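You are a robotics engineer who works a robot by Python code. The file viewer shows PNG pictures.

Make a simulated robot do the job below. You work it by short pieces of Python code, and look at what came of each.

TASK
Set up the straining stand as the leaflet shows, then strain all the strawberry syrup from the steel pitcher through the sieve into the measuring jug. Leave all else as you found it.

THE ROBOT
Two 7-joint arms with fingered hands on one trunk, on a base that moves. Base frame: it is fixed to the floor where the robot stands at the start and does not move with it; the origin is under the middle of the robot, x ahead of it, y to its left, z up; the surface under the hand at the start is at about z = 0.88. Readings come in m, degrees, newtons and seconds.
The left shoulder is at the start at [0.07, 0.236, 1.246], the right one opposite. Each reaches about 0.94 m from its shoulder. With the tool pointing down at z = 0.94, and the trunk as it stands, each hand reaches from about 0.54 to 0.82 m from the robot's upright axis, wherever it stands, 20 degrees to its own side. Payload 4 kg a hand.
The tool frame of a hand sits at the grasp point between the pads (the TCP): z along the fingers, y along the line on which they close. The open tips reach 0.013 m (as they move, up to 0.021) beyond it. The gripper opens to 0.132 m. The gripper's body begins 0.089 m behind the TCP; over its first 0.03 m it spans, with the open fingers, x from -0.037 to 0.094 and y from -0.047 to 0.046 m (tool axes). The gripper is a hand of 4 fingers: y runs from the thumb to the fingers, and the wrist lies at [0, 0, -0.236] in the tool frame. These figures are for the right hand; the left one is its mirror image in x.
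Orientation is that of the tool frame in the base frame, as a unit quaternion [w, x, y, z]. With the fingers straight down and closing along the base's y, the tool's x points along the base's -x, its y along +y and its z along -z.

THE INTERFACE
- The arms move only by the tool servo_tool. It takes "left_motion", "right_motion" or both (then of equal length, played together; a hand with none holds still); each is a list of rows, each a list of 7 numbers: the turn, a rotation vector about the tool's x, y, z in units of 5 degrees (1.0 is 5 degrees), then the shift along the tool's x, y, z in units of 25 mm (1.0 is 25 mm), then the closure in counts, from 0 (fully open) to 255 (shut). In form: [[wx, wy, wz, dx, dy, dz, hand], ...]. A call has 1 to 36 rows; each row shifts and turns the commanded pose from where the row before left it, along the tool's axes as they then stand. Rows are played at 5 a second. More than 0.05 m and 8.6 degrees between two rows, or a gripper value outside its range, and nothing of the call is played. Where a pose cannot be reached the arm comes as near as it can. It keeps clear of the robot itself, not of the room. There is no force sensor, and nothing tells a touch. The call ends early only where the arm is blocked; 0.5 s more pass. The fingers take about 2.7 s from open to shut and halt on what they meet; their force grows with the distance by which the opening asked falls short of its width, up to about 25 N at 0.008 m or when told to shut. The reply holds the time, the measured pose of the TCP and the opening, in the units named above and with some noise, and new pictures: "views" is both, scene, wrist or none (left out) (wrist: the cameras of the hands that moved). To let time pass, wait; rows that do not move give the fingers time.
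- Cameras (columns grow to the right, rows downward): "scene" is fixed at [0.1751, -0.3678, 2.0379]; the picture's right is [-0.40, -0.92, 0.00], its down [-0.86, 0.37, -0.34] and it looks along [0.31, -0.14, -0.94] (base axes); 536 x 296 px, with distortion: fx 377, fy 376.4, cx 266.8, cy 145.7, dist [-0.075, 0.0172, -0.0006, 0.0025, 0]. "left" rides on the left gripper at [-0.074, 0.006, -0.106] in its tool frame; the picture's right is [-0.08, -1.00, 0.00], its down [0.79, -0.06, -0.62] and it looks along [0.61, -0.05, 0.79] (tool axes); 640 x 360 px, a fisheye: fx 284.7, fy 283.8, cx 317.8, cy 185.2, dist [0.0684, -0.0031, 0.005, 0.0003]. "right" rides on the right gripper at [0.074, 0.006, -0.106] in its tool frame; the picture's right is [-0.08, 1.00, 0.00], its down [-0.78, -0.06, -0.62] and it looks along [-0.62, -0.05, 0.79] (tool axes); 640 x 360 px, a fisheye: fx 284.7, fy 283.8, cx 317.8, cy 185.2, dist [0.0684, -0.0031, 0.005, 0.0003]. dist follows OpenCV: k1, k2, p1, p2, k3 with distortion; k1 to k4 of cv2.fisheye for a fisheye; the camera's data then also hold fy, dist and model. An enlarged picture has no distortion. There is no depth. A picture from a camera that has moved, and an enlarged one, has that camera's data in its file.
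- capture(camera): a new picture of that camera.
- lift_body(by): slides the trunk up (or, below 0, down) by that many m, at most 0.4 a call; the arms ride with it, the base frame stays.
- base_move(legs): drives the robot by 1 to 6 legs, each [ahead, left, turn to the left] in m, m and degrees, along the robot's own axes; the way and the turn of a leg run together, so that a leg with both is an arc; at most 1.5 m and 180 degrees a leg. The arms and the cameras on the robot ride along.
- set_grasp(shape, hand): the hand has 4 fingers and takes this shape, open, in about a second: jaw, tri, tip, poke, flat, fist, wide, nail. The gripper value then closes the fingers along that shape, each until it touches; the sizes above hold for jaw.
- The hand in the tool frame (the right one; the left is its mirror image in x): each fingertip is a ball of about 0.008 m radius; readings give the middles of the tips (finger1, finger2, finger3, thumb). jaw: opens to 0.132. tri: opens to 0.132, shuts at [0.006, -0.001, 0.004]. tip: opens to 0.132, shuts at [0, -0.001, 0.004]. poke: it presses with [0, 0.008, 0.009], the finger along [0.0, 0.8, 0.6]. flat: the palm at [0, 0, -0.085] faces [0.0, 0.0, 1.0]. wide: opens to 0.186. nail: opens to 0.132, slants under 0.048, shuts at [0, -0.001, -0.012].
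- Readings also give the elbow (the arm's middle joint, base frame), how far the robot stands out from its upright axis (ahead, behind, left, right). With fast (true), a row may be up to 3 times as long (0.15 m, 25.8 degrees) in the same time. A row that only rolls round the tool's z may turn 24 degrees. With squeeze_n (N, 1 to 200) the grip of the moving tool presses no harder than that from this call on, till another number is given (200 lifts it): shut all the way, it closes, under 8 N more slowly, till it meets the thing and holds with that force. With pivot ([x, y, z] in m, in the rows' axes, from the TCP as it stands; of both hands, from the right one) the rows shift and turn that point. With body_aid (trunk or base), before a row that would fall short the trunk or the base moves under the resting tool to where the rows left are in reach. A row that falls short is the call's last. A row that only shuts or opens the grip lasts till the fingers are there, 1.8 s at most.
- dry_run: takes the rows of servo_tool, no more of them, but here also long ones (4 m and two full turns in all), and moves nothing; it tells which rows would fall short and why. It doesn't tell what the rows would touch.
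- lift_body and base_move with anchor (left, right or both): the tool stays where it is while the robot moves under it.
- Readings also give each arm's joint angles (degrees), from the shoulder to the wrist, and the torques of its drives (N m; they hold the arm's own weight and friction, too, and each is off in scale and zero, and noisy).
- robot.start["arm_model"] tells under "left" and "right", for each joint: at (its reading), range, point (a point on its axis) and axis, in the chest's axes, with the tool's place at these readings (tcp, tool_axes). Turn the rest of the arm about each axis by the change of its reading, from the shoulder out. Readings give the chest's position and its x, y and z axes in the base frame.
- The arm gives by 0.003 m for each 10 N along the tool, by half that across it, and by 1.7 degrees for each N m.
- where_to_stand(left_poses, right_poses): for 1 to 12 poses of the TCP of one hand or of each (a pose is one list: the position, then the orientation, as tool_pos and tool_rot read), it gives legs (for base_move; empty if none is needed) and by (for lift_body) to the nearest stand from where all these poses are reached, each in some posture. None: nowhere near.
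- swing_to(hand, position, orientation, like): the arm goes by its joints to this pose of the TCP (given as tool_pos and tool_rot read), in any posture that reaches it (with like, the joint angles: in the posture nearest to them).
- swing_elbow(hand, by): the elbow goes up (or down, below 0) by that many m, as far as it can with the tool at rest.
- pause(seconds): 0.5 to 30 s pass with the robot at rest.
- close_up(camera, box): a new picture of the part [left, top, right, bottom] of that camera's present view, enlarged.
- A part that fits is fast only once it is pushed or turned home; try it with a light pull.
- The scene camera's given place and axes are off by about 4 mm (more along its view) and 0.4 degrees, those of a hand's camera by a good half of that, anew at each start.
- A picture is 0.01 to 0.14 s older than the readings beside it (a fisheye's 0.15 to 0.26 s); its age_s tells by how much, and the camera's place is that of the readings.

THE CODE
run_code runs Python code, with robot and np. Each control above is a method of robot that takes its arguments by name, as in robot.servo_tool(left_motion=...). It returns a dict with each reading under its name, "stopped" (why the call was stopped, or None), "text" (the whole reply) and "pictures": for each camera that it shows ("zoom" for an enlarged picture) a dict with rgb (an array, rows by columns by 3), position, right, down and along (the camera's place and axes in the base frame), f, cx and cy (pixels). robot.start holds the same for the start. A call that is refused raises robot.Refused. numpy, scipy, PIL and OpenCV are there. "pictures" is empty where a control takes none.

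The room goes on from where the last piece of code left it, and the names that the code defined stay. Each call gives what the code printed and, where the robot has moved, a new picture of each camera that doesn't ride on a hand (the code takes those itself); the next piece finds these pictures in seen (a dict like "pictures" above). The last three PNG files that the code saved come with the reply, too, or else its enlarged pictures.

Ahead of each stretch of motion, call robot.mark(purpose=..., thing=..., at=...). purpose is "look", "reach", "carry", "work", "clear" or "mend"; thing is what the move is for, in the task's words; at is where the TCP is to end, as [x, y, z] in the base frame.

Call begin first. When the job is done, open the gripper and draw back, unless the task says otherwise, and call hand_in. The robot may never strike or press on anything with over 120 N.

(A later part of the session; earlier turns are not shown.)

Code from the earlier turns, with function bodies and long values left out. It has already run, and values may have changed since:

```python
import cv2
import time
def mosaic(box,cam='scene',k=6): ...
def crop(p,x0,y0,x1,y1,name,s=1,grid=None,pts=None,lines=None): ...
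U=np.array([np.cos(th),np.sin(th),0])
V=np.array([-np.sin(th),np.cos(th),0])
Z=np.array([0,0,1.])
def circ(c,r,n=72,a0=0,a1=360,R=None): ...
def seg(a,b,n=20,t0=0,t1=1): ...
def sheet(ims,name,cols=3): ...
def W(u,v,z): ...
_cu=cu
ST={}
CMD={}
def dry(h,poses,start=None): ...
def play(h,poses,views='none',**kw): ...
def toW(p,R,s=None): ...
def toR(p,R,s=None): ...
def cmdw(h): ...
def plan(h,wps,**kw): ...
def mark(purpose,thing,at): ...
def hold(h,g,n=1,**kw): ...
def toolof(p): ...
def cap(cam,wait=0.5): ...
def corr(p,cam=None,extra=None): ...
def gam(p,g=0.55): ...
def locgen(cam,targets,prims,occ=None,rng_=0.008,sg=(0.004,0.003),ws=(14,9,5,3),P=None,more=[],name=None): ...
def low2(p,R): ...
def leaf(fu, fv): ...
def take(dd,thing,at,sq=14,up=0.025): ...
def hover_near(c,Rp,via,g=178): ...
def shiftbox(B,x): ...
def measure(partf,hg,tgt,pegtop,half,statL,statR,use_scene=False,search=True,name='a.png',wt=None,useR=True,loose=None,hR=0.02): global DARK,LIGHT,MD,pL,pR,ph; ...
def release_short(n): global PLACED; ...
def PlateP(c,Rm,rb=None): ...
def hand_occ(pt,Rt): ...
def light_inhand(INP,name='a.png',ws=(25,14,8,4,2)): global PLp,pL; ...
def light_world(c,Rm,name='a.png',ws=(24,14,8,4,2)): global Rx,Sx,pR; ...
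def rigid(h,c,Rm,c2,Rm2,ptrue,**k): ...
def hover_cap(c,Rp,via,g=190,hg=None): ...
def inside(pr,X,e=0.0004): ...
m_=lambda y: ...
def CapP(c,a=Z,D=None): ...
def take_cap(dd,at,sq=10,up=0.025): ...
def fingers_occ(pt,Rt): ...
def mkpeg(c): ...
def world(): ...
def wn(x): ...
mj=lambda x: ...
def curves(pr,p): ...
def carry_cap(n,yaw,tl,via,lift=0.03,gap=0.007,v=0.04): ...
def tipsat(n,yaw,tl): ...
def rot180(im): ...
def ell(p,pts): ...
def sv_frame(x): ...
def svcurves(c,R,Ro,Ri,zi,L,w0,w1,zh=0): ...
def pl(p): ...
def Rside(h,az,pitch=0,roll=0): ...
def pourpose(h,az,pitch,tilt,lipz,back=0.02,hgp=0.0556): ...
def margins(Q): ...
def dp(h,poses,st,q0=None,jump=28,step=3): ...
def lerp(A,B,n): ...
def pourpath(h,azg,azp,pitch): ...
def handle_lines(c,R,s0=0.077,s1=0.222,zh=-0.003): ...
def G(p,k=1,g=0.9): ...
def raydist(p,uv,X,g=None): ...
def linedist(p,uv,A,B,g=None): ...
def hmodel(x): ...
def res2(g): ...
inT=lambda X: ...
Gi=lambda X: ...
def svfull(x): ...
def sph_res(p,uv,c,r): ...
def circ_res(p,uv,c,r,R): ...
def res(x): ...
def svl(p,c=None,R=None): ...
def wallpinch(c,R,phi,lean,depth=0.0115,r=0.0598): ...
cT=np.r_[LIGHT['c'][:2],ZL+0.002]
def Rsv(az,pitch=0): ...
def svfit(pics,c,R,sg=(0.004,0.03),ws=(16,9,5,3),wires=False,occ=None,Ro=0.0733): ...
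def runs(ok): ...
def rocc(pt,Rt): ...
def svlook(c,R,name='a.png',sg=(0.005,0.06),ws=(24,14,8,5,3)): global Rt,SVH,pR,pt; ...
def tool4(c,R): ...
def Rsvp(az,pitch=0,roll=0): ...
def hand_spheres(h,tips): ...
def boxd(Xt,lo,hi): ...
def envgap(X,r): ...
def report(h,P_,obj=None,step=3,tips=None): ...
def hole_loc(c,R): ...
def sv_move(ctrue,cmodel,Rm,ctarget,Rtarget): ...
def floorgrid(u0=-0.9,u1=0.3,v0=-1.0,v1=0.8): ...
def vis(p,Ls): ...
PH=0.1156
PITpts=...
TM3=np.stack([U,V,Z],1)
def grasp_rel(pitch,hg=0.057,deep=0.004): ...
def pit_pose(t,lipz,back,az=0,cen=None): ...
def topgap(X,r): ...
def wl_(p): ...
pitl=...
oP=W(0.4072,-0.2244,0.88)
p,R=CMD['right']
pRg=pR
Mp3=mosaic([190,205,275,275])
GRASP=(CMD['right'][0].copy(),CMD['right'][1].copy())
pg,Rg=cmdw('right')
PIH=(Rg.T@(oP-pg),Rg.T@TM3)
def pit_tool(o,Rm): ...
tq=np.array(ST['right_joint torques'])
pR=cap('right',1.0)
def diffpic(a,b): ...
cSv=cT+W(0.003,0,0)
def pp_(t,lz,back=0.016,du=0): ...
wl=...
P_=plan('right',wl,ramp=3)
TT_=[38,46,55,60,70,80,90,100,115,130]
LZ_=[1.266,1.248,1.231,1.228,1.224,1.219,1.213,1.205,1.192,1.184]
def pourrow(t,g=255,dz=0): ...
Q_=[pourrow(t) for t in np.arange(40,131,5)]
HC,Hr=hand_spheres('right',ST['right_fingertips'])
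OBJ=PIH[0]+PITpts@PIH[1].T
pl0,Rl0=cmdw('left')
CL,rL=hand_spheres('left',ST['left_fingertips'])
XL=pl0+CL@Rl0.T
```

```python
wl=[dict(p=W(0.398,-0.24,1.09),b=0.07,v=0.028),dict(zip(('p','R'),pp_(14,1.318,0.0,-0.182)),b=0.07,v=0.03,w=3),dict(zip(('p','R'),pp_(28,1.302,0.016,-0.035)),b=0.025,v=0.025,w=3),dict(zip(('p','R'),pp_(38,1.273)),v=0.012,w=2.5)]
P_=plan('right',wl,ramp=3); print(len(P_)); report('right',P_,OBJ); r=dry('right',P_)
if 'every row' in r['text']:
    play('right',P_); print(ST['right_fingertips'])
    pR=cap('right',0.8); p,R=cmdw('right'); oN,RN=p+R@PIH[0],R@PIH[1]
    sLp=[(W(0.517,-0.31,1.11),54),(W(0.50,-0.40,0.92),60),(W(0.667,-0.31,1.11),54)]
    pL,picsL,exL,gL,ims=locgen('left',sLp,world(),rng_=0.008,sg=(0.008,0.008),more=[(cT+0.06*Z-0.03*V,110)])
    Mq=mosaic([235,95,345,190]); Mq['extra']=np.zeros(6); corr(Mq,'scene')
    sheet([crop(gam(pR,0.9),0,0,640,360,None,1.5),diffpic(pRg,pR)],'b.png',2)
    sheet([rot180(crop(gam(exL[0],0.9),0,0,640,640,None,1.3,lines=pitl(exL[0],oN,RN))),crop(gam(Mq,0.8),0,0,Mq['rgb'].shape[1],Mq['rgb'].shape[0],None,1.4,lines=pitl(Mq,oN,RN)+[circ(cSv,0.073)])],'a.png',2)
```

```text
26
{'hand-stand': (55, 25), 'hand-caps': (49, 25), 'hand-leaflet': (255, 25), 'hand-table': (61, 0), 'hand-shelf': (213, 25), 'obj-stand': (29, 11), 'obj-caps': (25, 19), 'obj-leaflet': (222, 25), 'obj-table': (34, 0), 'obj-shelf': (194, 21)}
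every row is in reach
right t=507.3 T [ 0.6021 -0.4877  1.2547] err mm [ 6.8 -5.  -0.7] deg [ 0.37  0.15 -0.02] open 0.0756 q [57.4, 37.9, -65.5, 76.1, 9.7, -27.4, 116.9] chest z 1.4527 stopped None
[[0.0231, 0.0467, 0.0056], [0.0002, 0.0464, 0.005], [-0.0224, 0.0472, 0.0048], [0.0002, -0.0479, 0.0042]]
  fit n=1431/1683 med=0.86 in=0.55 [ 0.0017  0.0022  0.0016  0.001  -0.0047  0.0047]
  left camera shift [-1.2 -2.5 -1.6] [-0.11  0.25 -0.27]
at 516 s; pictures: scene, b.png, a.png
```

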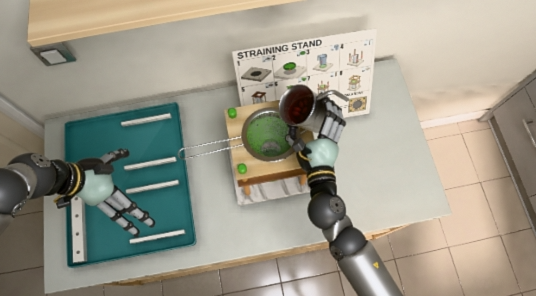

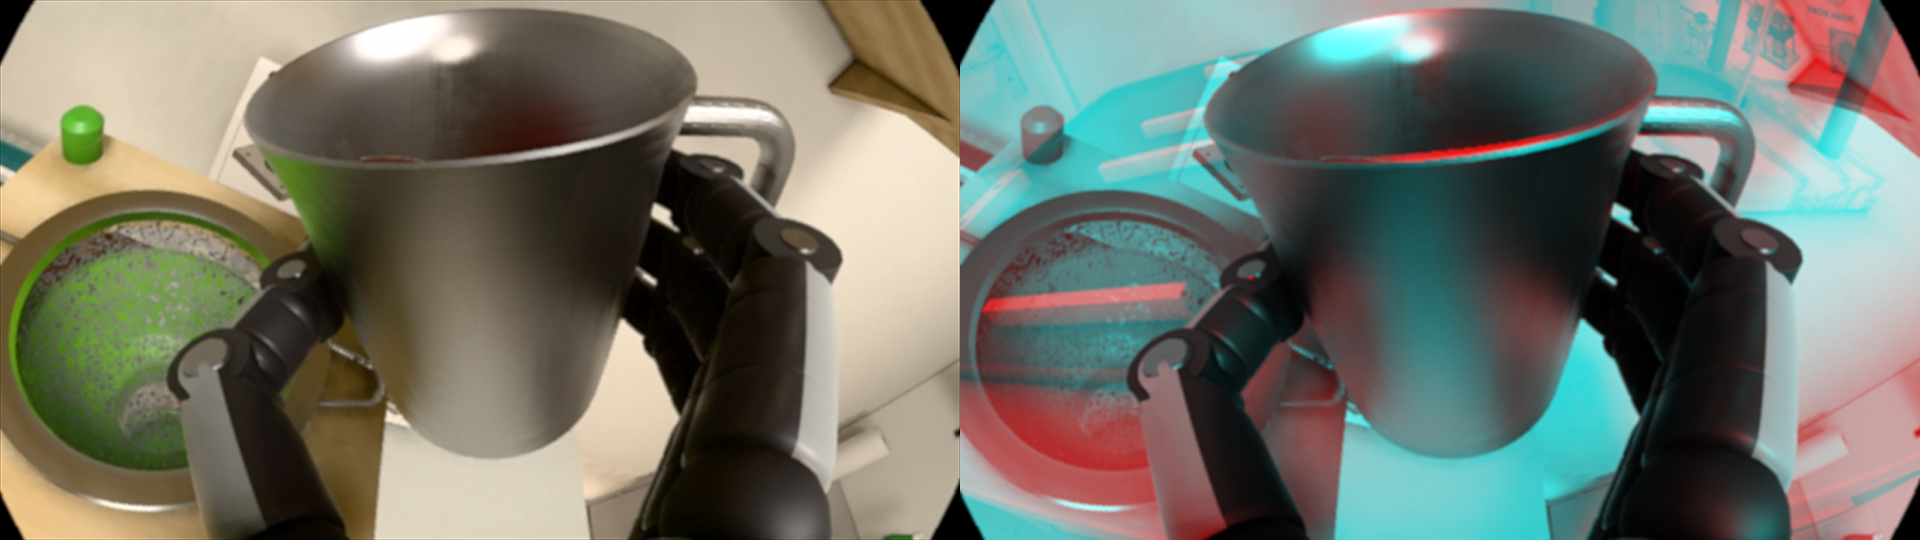

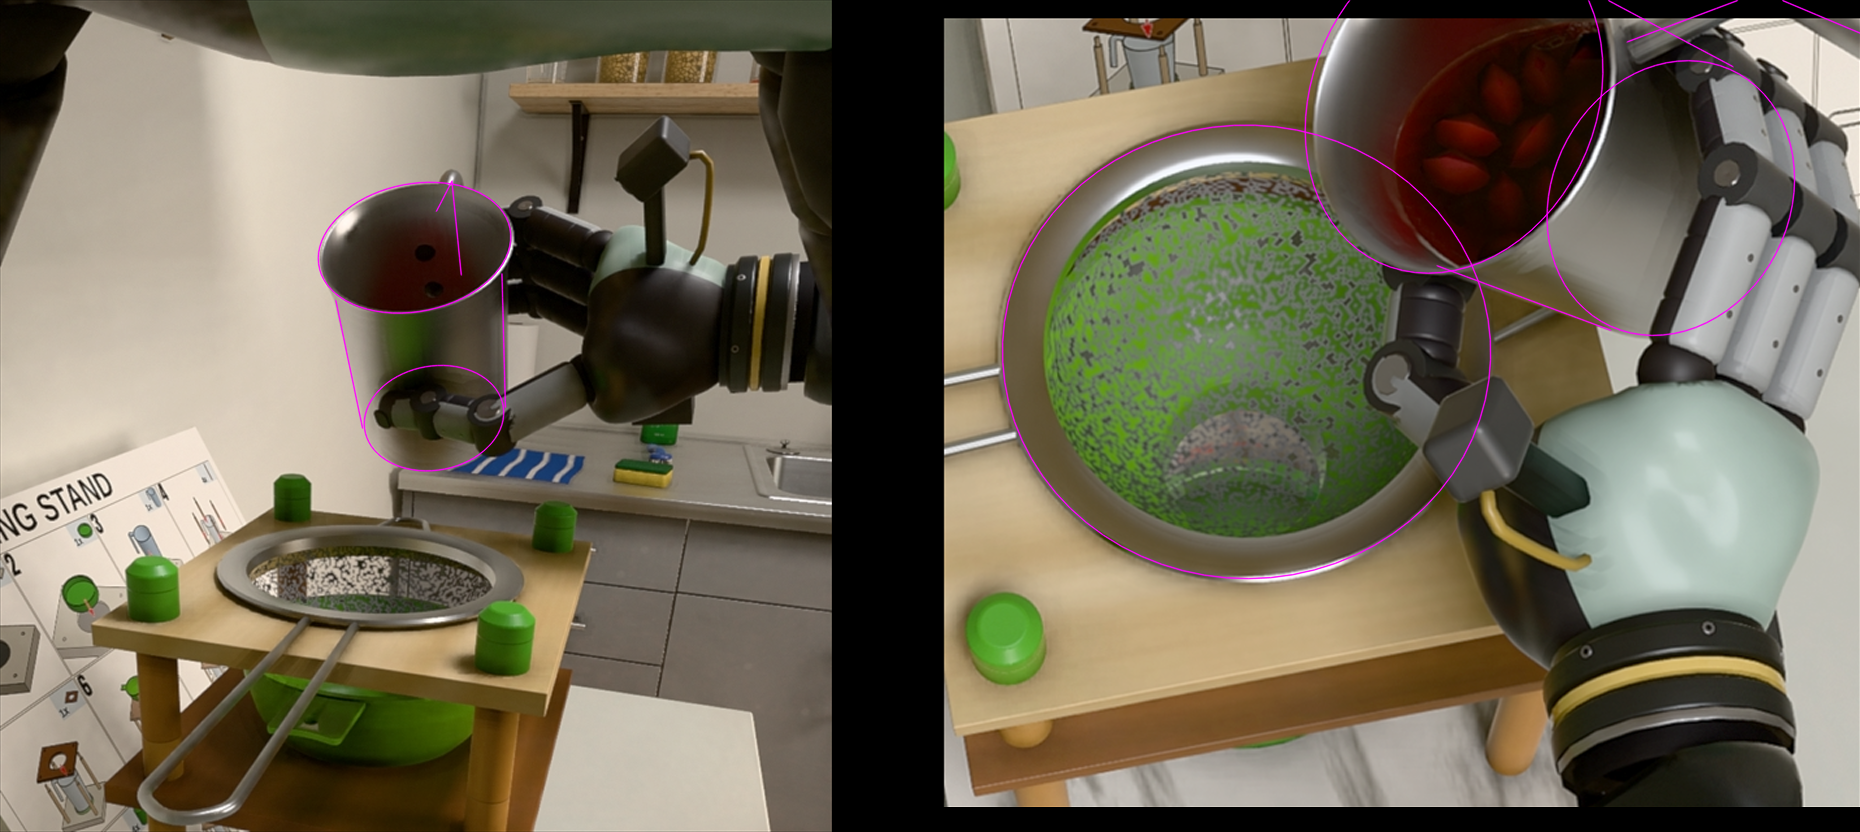

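```python
cSv=cT+W(0.002,0.002,0); LZ_[0]=1.273; LZ_[1]=1.251
ts=[39,41,43.2,45.4,47.4,49,50.3,51.2]+list(np.arange(51.9,60.1,0.58))
Q_=[pourrow(t) for t in ts]; print(len(Q_))
mark('work','steel pitcher',toW(*pourrow(130)[:2])[0])
r=play('right',Q_,views='both')
zl=_cu('left',cT+0.03*Z,90); zs=_cu('scene',cT+0.02*Z,60); zj=_cu('left',W(0.592,-0.395,0.95),60)
pw=r['pictures']['right']
sheet([cv2.resize(pw['rgb'],None,fx=1.5,fy=1.5,interpolation=cv2.INTER_CUBIC),cv2.resize(zs['rgb'],None,fx=1.8,fy=1.8,interpolation=cv2.INTER_CUBIC)],'b.png',2)
sheet([rot180(zl['rgb']),rot180(zj['rgb'])],'a.png',2)
```

```text
23
right t=521.3 T [ 0.5996 -0.4867  1.2382] err mm [ 5.2 -4.  -0. ] deg [ 0.2  -0.25  0.09] open 0.0756 q [59.8, 37.4, -75.4, 73.8, 19.1, -27.9, 97.7] chest z 1.4536 stopped None
at 523 s; pictures: scene, b.png, a.png
```

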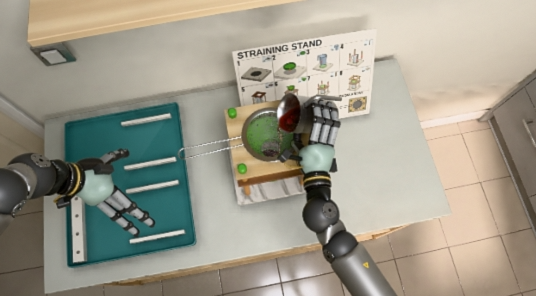

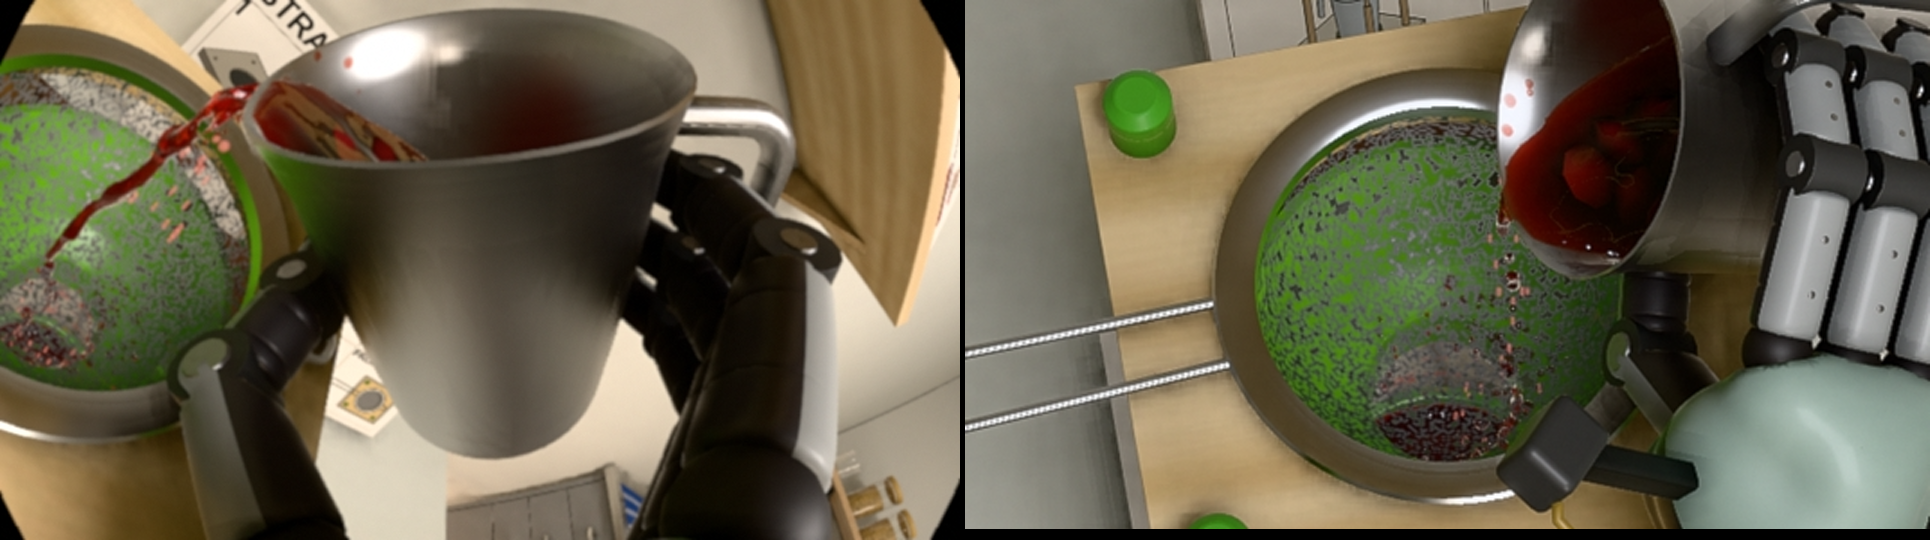

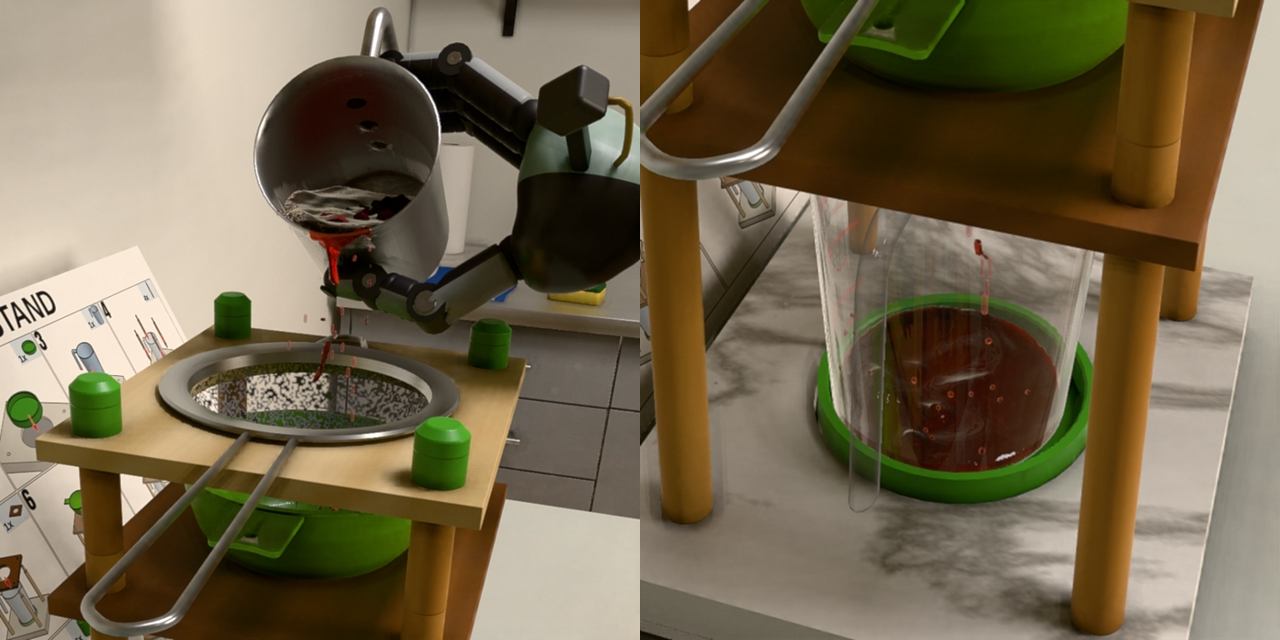

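```python
ts=60+np.cumsum(np.linspace(0.55,0.9,36)); print(ts[-1])
r=play('right',[pourrow(t) for t in ts],views='both')
def pourpics(r):
    zl=_cu('left',cT+0.03*Z,90); zs=_cu('scene',cT+0.02*Z,60); zj=_cu('left',W(0.592,-0.395,0.95),60)
    pw=r['pictures']['right'] if r is not None else cap('right',0)
    sheet([cv2.resize(pw['rgb'],None,fx=1.5,fy=1.5,interpolation=cv2.INTER_CUBIC),cv2.resize(zs['rgb'],None,fx=1.8,fy=1.8,interpolation=cv2.INTER_CUBIC)],'b.png',2)
    sheet([cv2.resize(rot180(z['rgb']),None,fx=1.4,fy=1.4,interpolation=cv2.INTER_CUBIC) for z in (zl,zj)],'a.png',2)
pourpics(r)
```

```text
86.1
right t=533.4 T [ 0.5994 -0.4761  1.2564] err mm [ 5.  -2.3  0.1] deg [0.51 0.11 0.1 ] open 0.0756 q [66.4, 37.6, -87.0, 74.8, 25.2, -31.9, 77.2] chest z 1.4532 stopped None
at 535 s; pictures: scene, b.png, a.png
```

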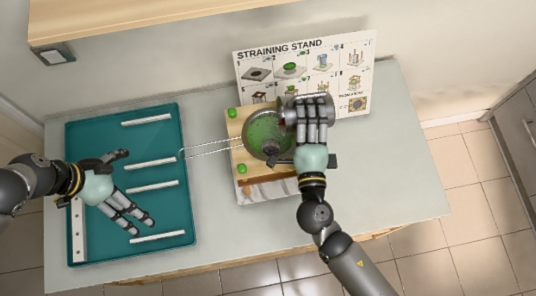

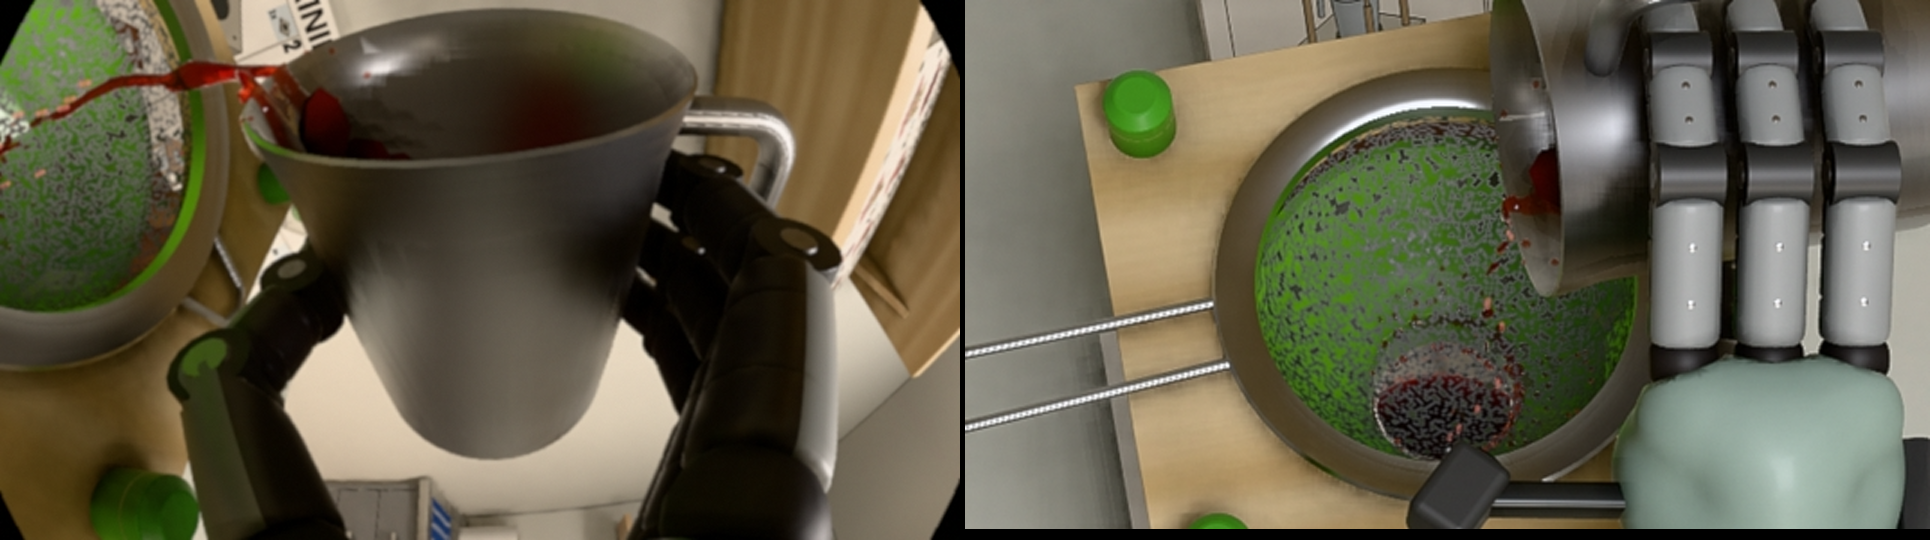

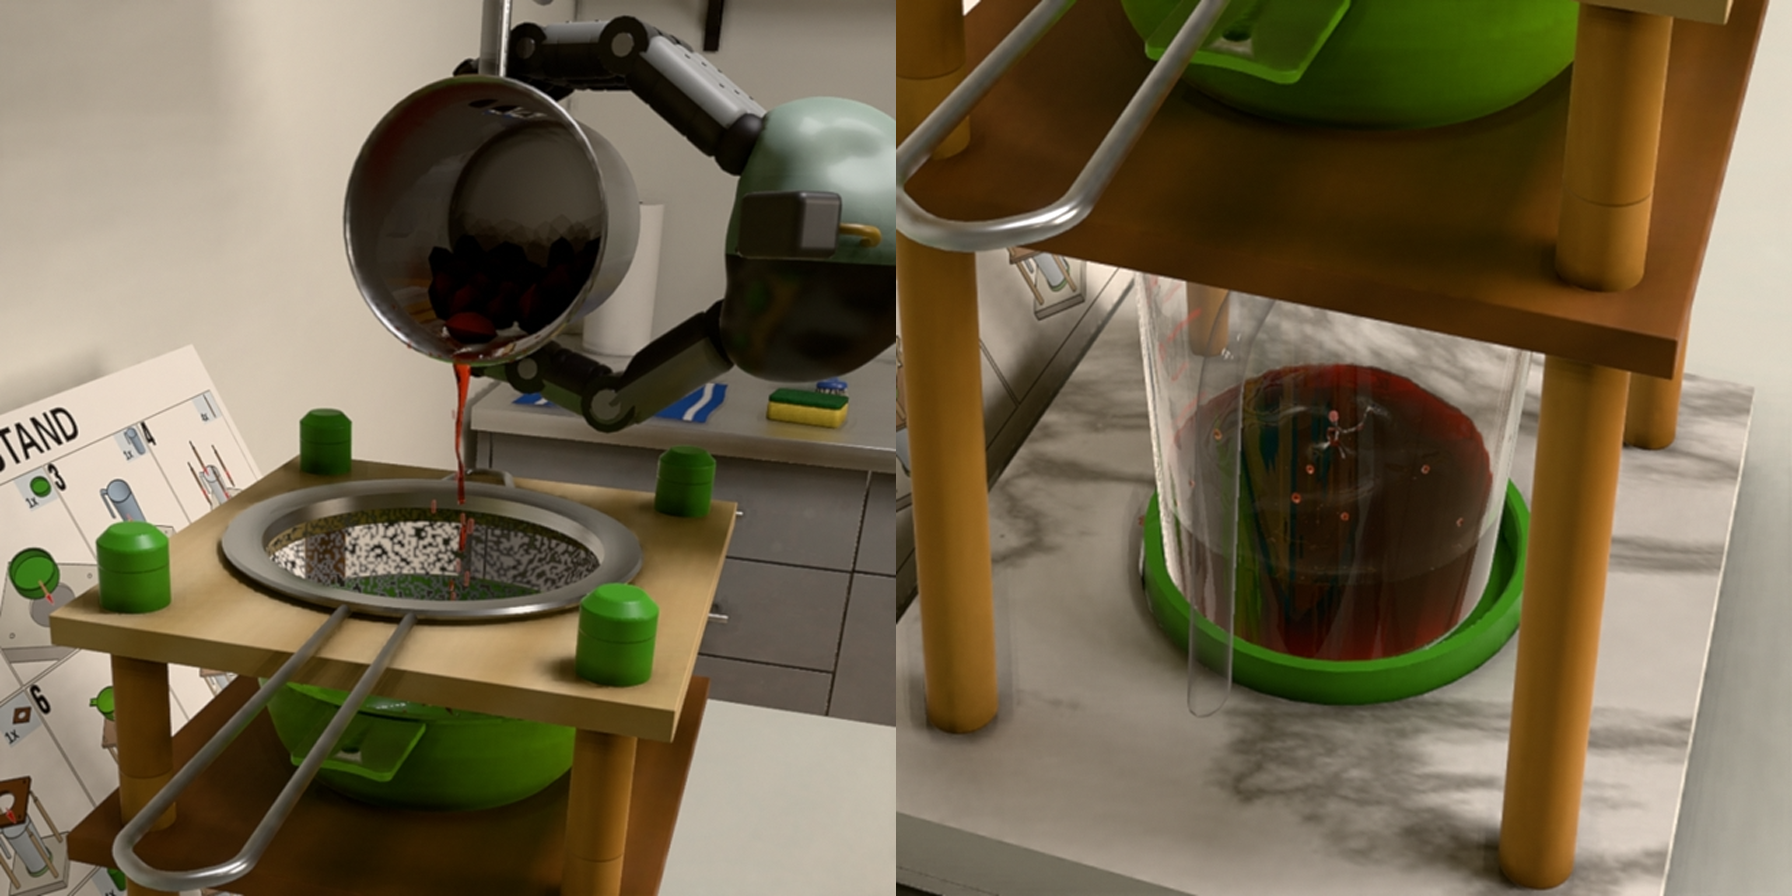

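```python
def pourrow(t,g=255,dz=0):
    p,R=pp_(t,np.interp(t,TT_,LZ_)+dz,np.interp(t,[55,86,105,140],[0.016,0.0195,0.016,0.012])); return toR(p,R)+(g,)
TT_=[38,46,55,60,70,80,90,100,115,130,140]; LZ_=[1.273,1.251,1.231,1.228,1.224,1.219,1.213,1.203,1.190,1.182,1.187]
Q_=[pourrow(t) for t in np.arange(90,141,5)]
print([(int(1000*topgap(toW(q[0],q[1])[0]+HC@toW(q[0],q[1])[1].T,Hr).min()),int(1000*topgap(toW(q[0],q[1])[0]+OBJ@toW(q[0],q[1])[1].T,0).min())) for q in Q_])
ts=86.1+np.cumsum(np.full(34,0.85)); print(ts[-1])
r=play('right',[pourrow(t) for t in ts],views='both'); pourpics(r)
```

```text
[(12, 60), (12, 58), (11, 56), (12, 55), (12, 52), (13, 49), (15, 47), (17, 44), (15, 41), (12, 43), (10, 44)]
115.00000000000001
right t=545.2 T [ 0.6015 -0.4446  1.2556] err mm [ 7.2 -2.8  0.5] deg [0.39 0.12 0.15] open 0.0756 q [71.3, 33.7, -99.6, 72.4, 34.3, -34.7, 52.3] chest z 1.4505 stopped None
at 546 s; pictures: scene, b.png, a.png
```

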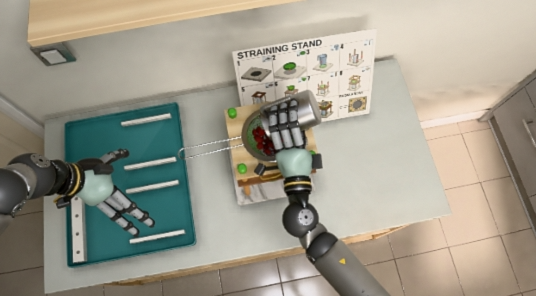

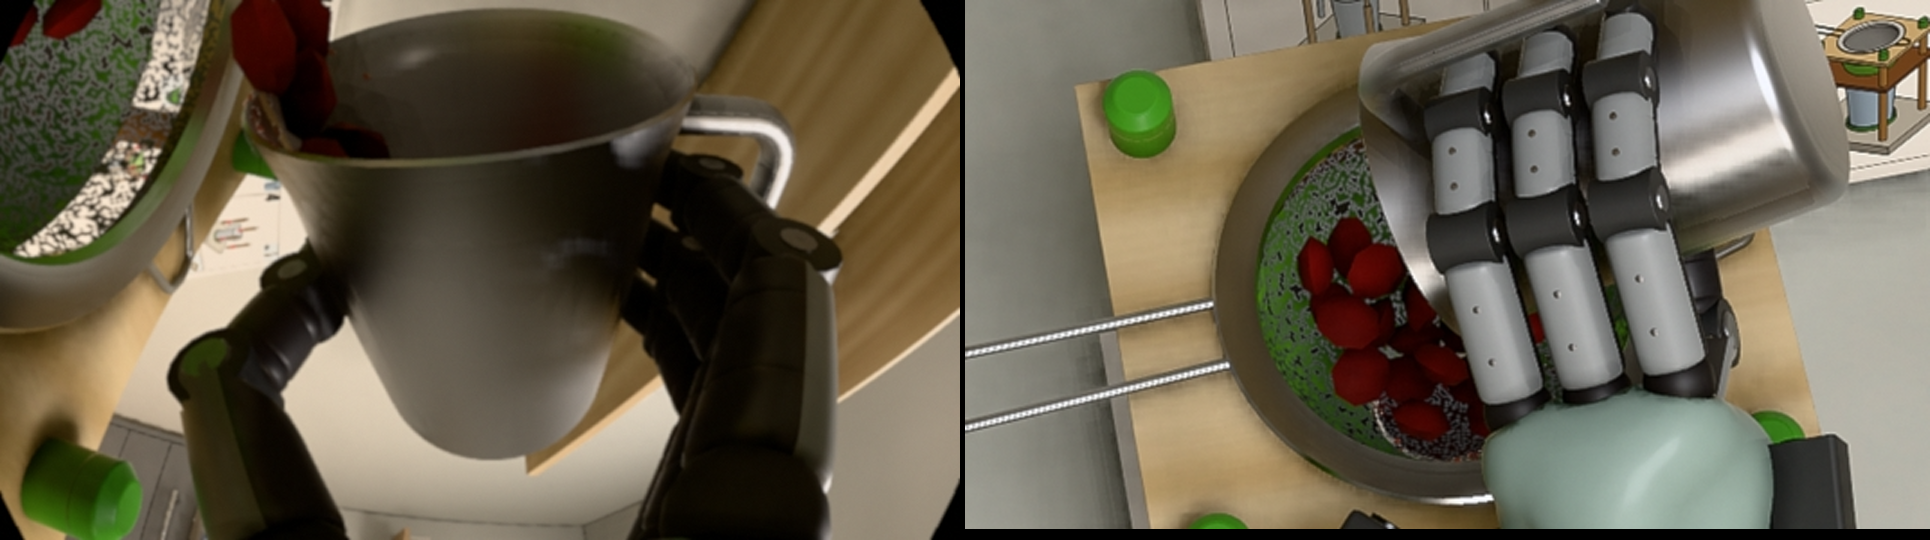

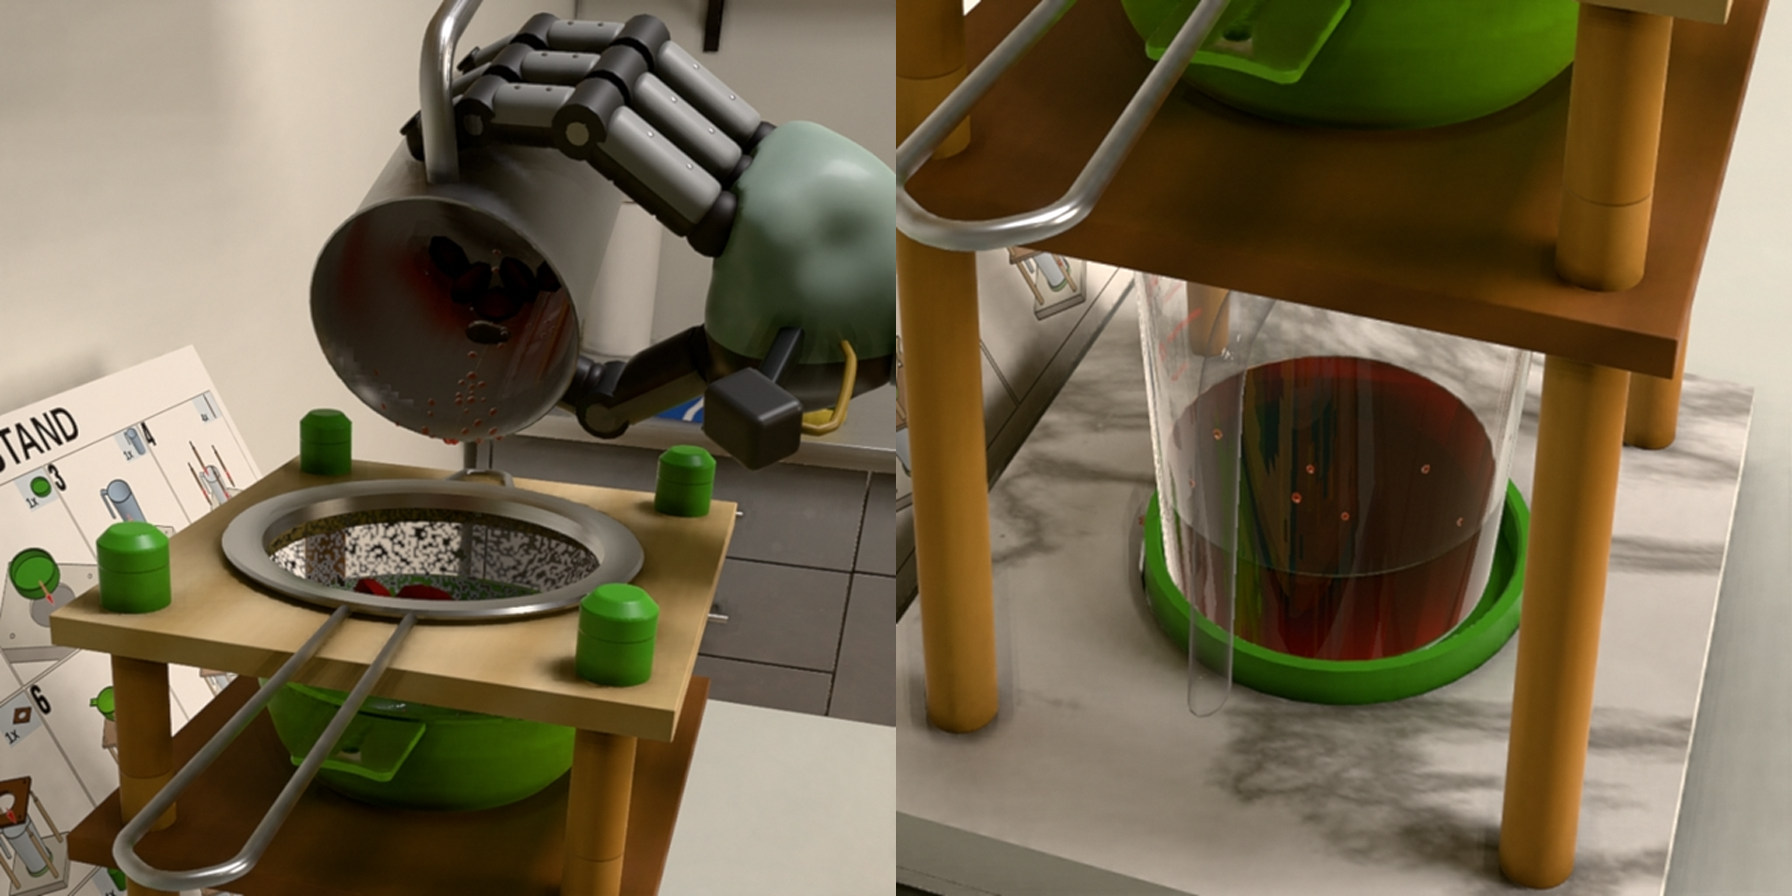

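```python
ts=list(np.linspace(116,135,20))+[135]*5
r=play('right',[pourrow(t) for t in ts],views='both'); pourpics(r)
```

```text
right t=551.3 T [ 0.6003 -0.4187  1.2568] err mm [ 6.  -3.5 -0.2] deg [0.25 0.   0.09] open 0.0755 q [74.4, 30.5, -108.1, 70.8, 39.6, -36.5, 35.5] chest z 1.4533 stopped None
at 552 s; pictures: scene, b.png, a.png
```

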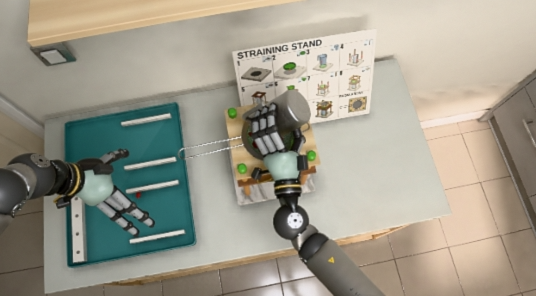

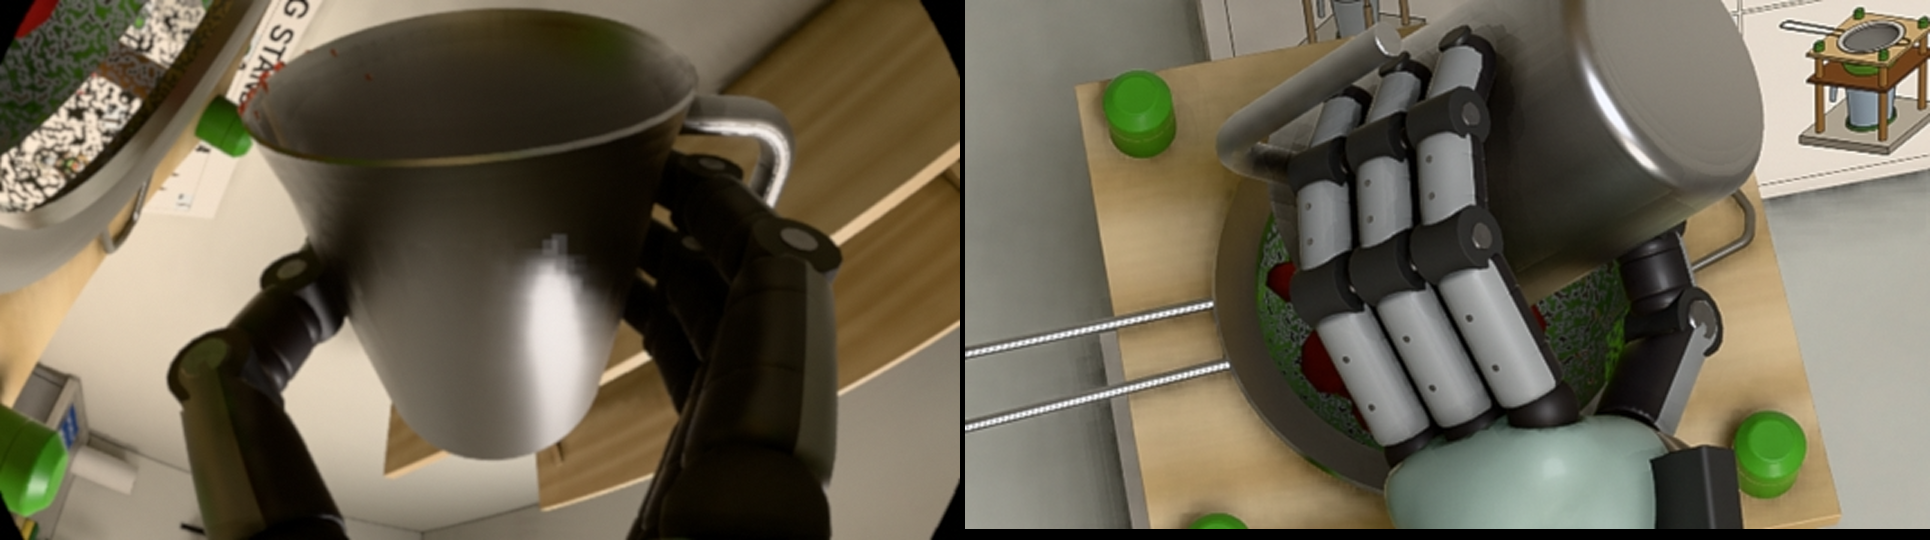

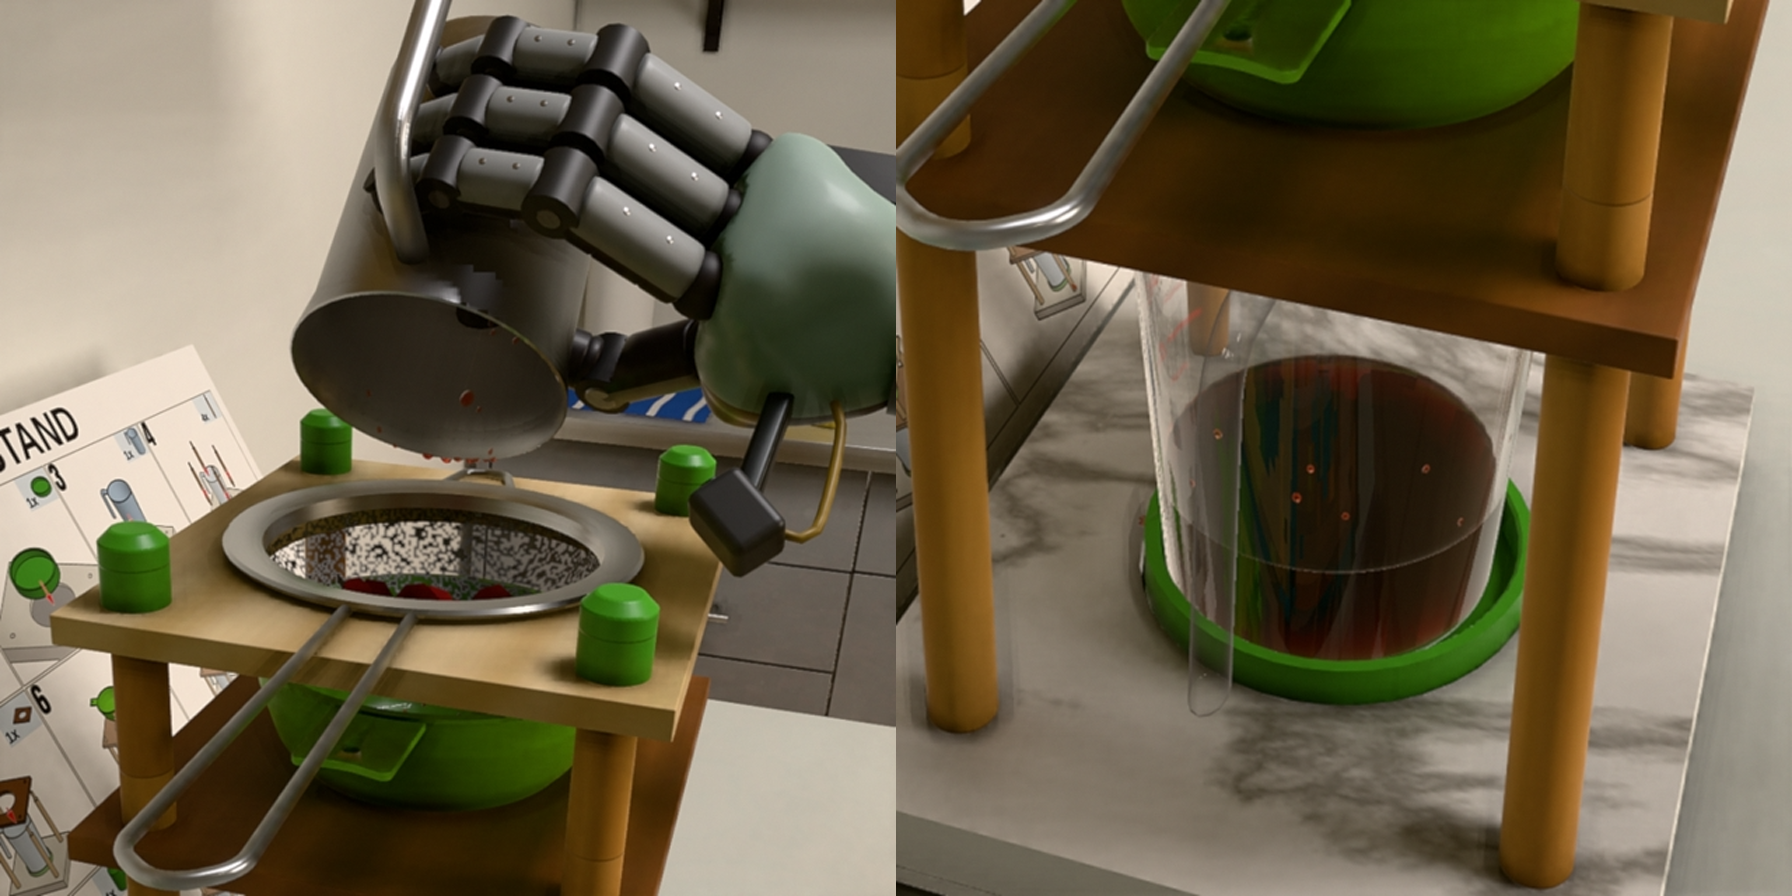

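```python
Ma=mosaic([40,95,290,296],k=4); Mb=mosaic([270,50,536,296],k=4)
for m in (Ma,Mb): m['extra']=np.zeros(6); corr(m,'scene')
sheet([Ma['rgb']],'a.png'); sheet([Mb['rgb']],'b.png')
pL=cap('left',0); sheet([rot180(crop(gam(pL,0.9),0,0,640,360,None,2.5))],'c.png')
```

```text
at 552 s; pictures: a.png, b.png, c.png
```

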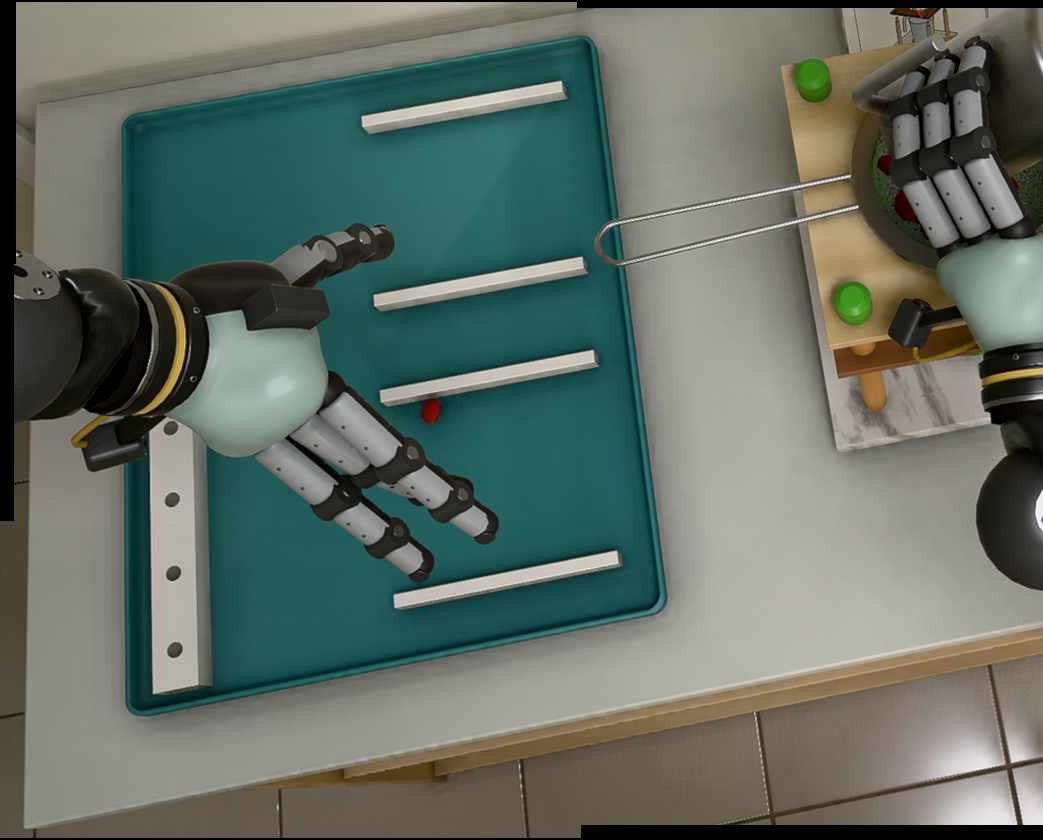

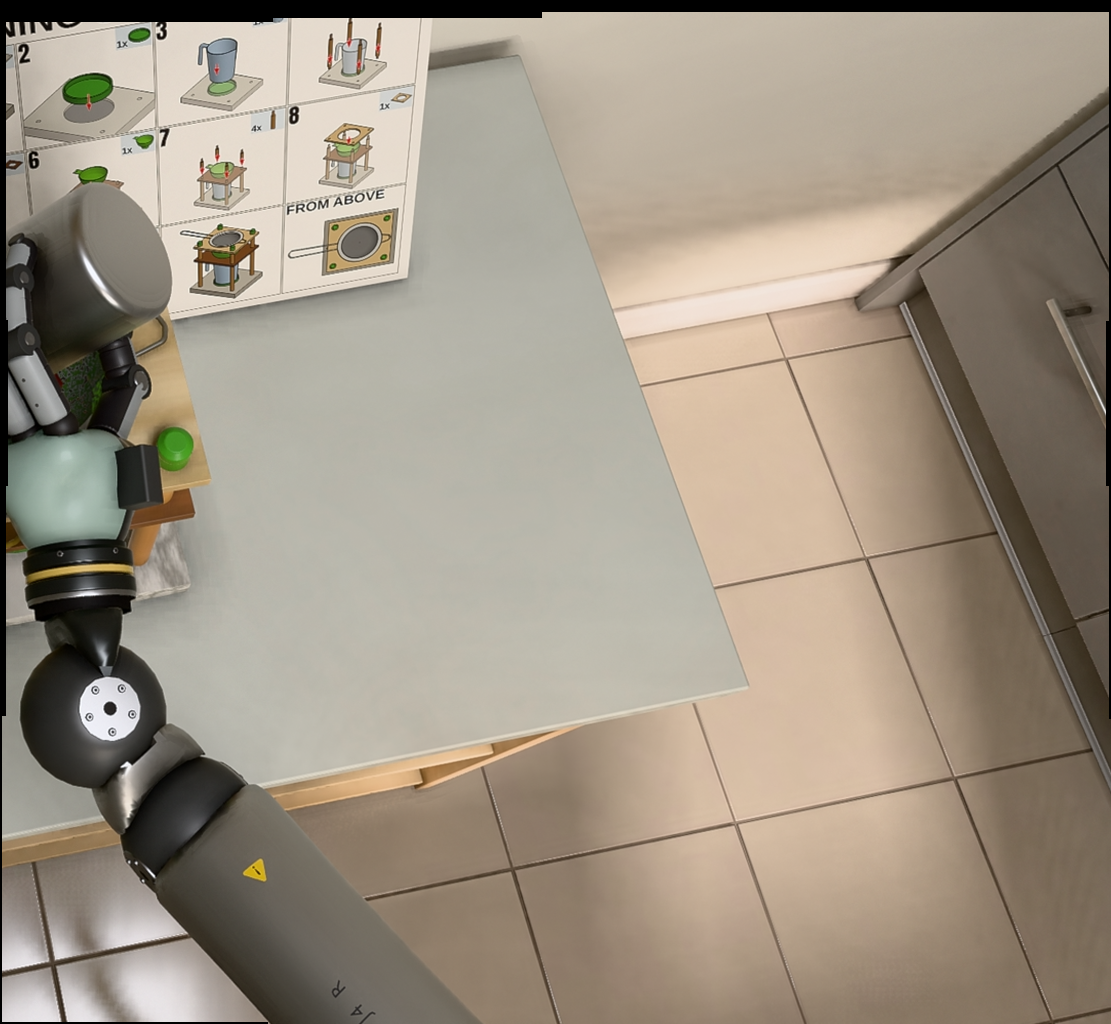

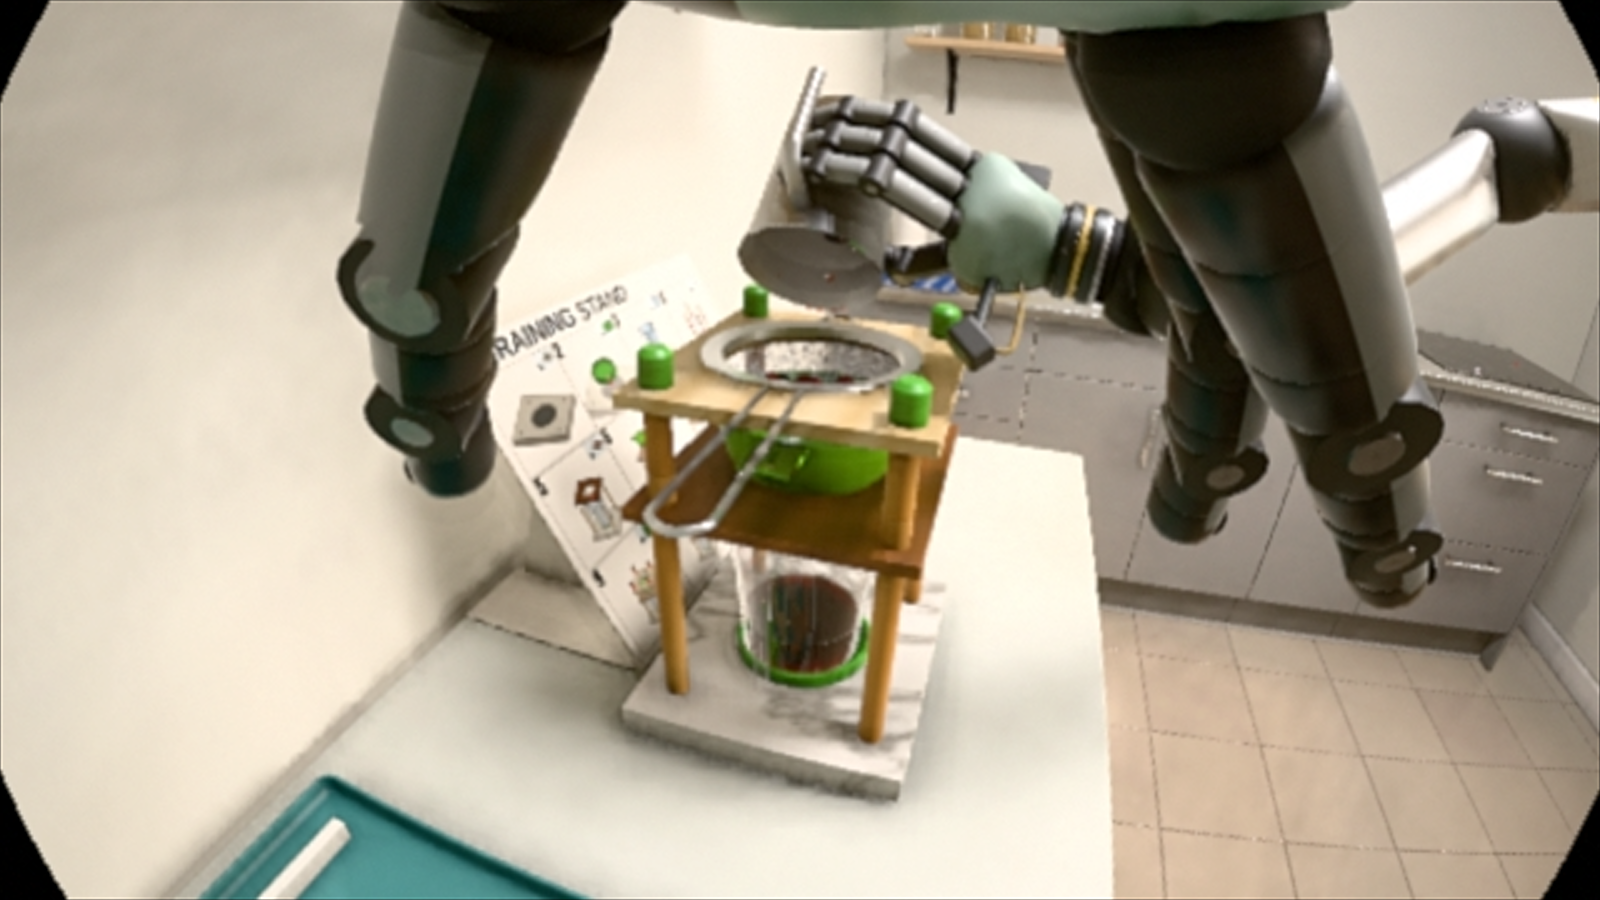

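```python
mark('carry','steel pitcher',toW(*GRASP)[0])
ts=135-np.cumsum([1,2,3]+[4]*10+[3,2,1]); print(ts[-1])
r=play('right',[pourrow(t,dz=0.006*min(1,(135-t)/15)) for t in ts]); time.sleep(0.3)
pL=cap('left',0); zl=_cu('left',cT+0.10*Z-0.03*V,53); zs=_cu('scene',cT+0.02*V,50)
sheet([cv2.resize(rot180(gam(zl,0.6)['rgb']),None,fx=1.3,fy=1.3,interpolation=cv2.INTER_CUBIC),cv2.resize(zs['rgb'],None,fx=1.8,fy=1.8,interpolation=cv2.INTER_CUBIC)],'a.png',2)
```

```text
83
right t=555.2 T [ 0.5999 -0.4789  1.2604] err mm [ 5.5 -3.4 -0.5] deg [ 0.47 -0.17  0.  ] open 0.0755 q [65.2, 37.6, -84.4, 74.8, 24.3, -31.4, 78.9] chest z 1.4535 stopped None
at 555 s; pictures: scene, a.png
```

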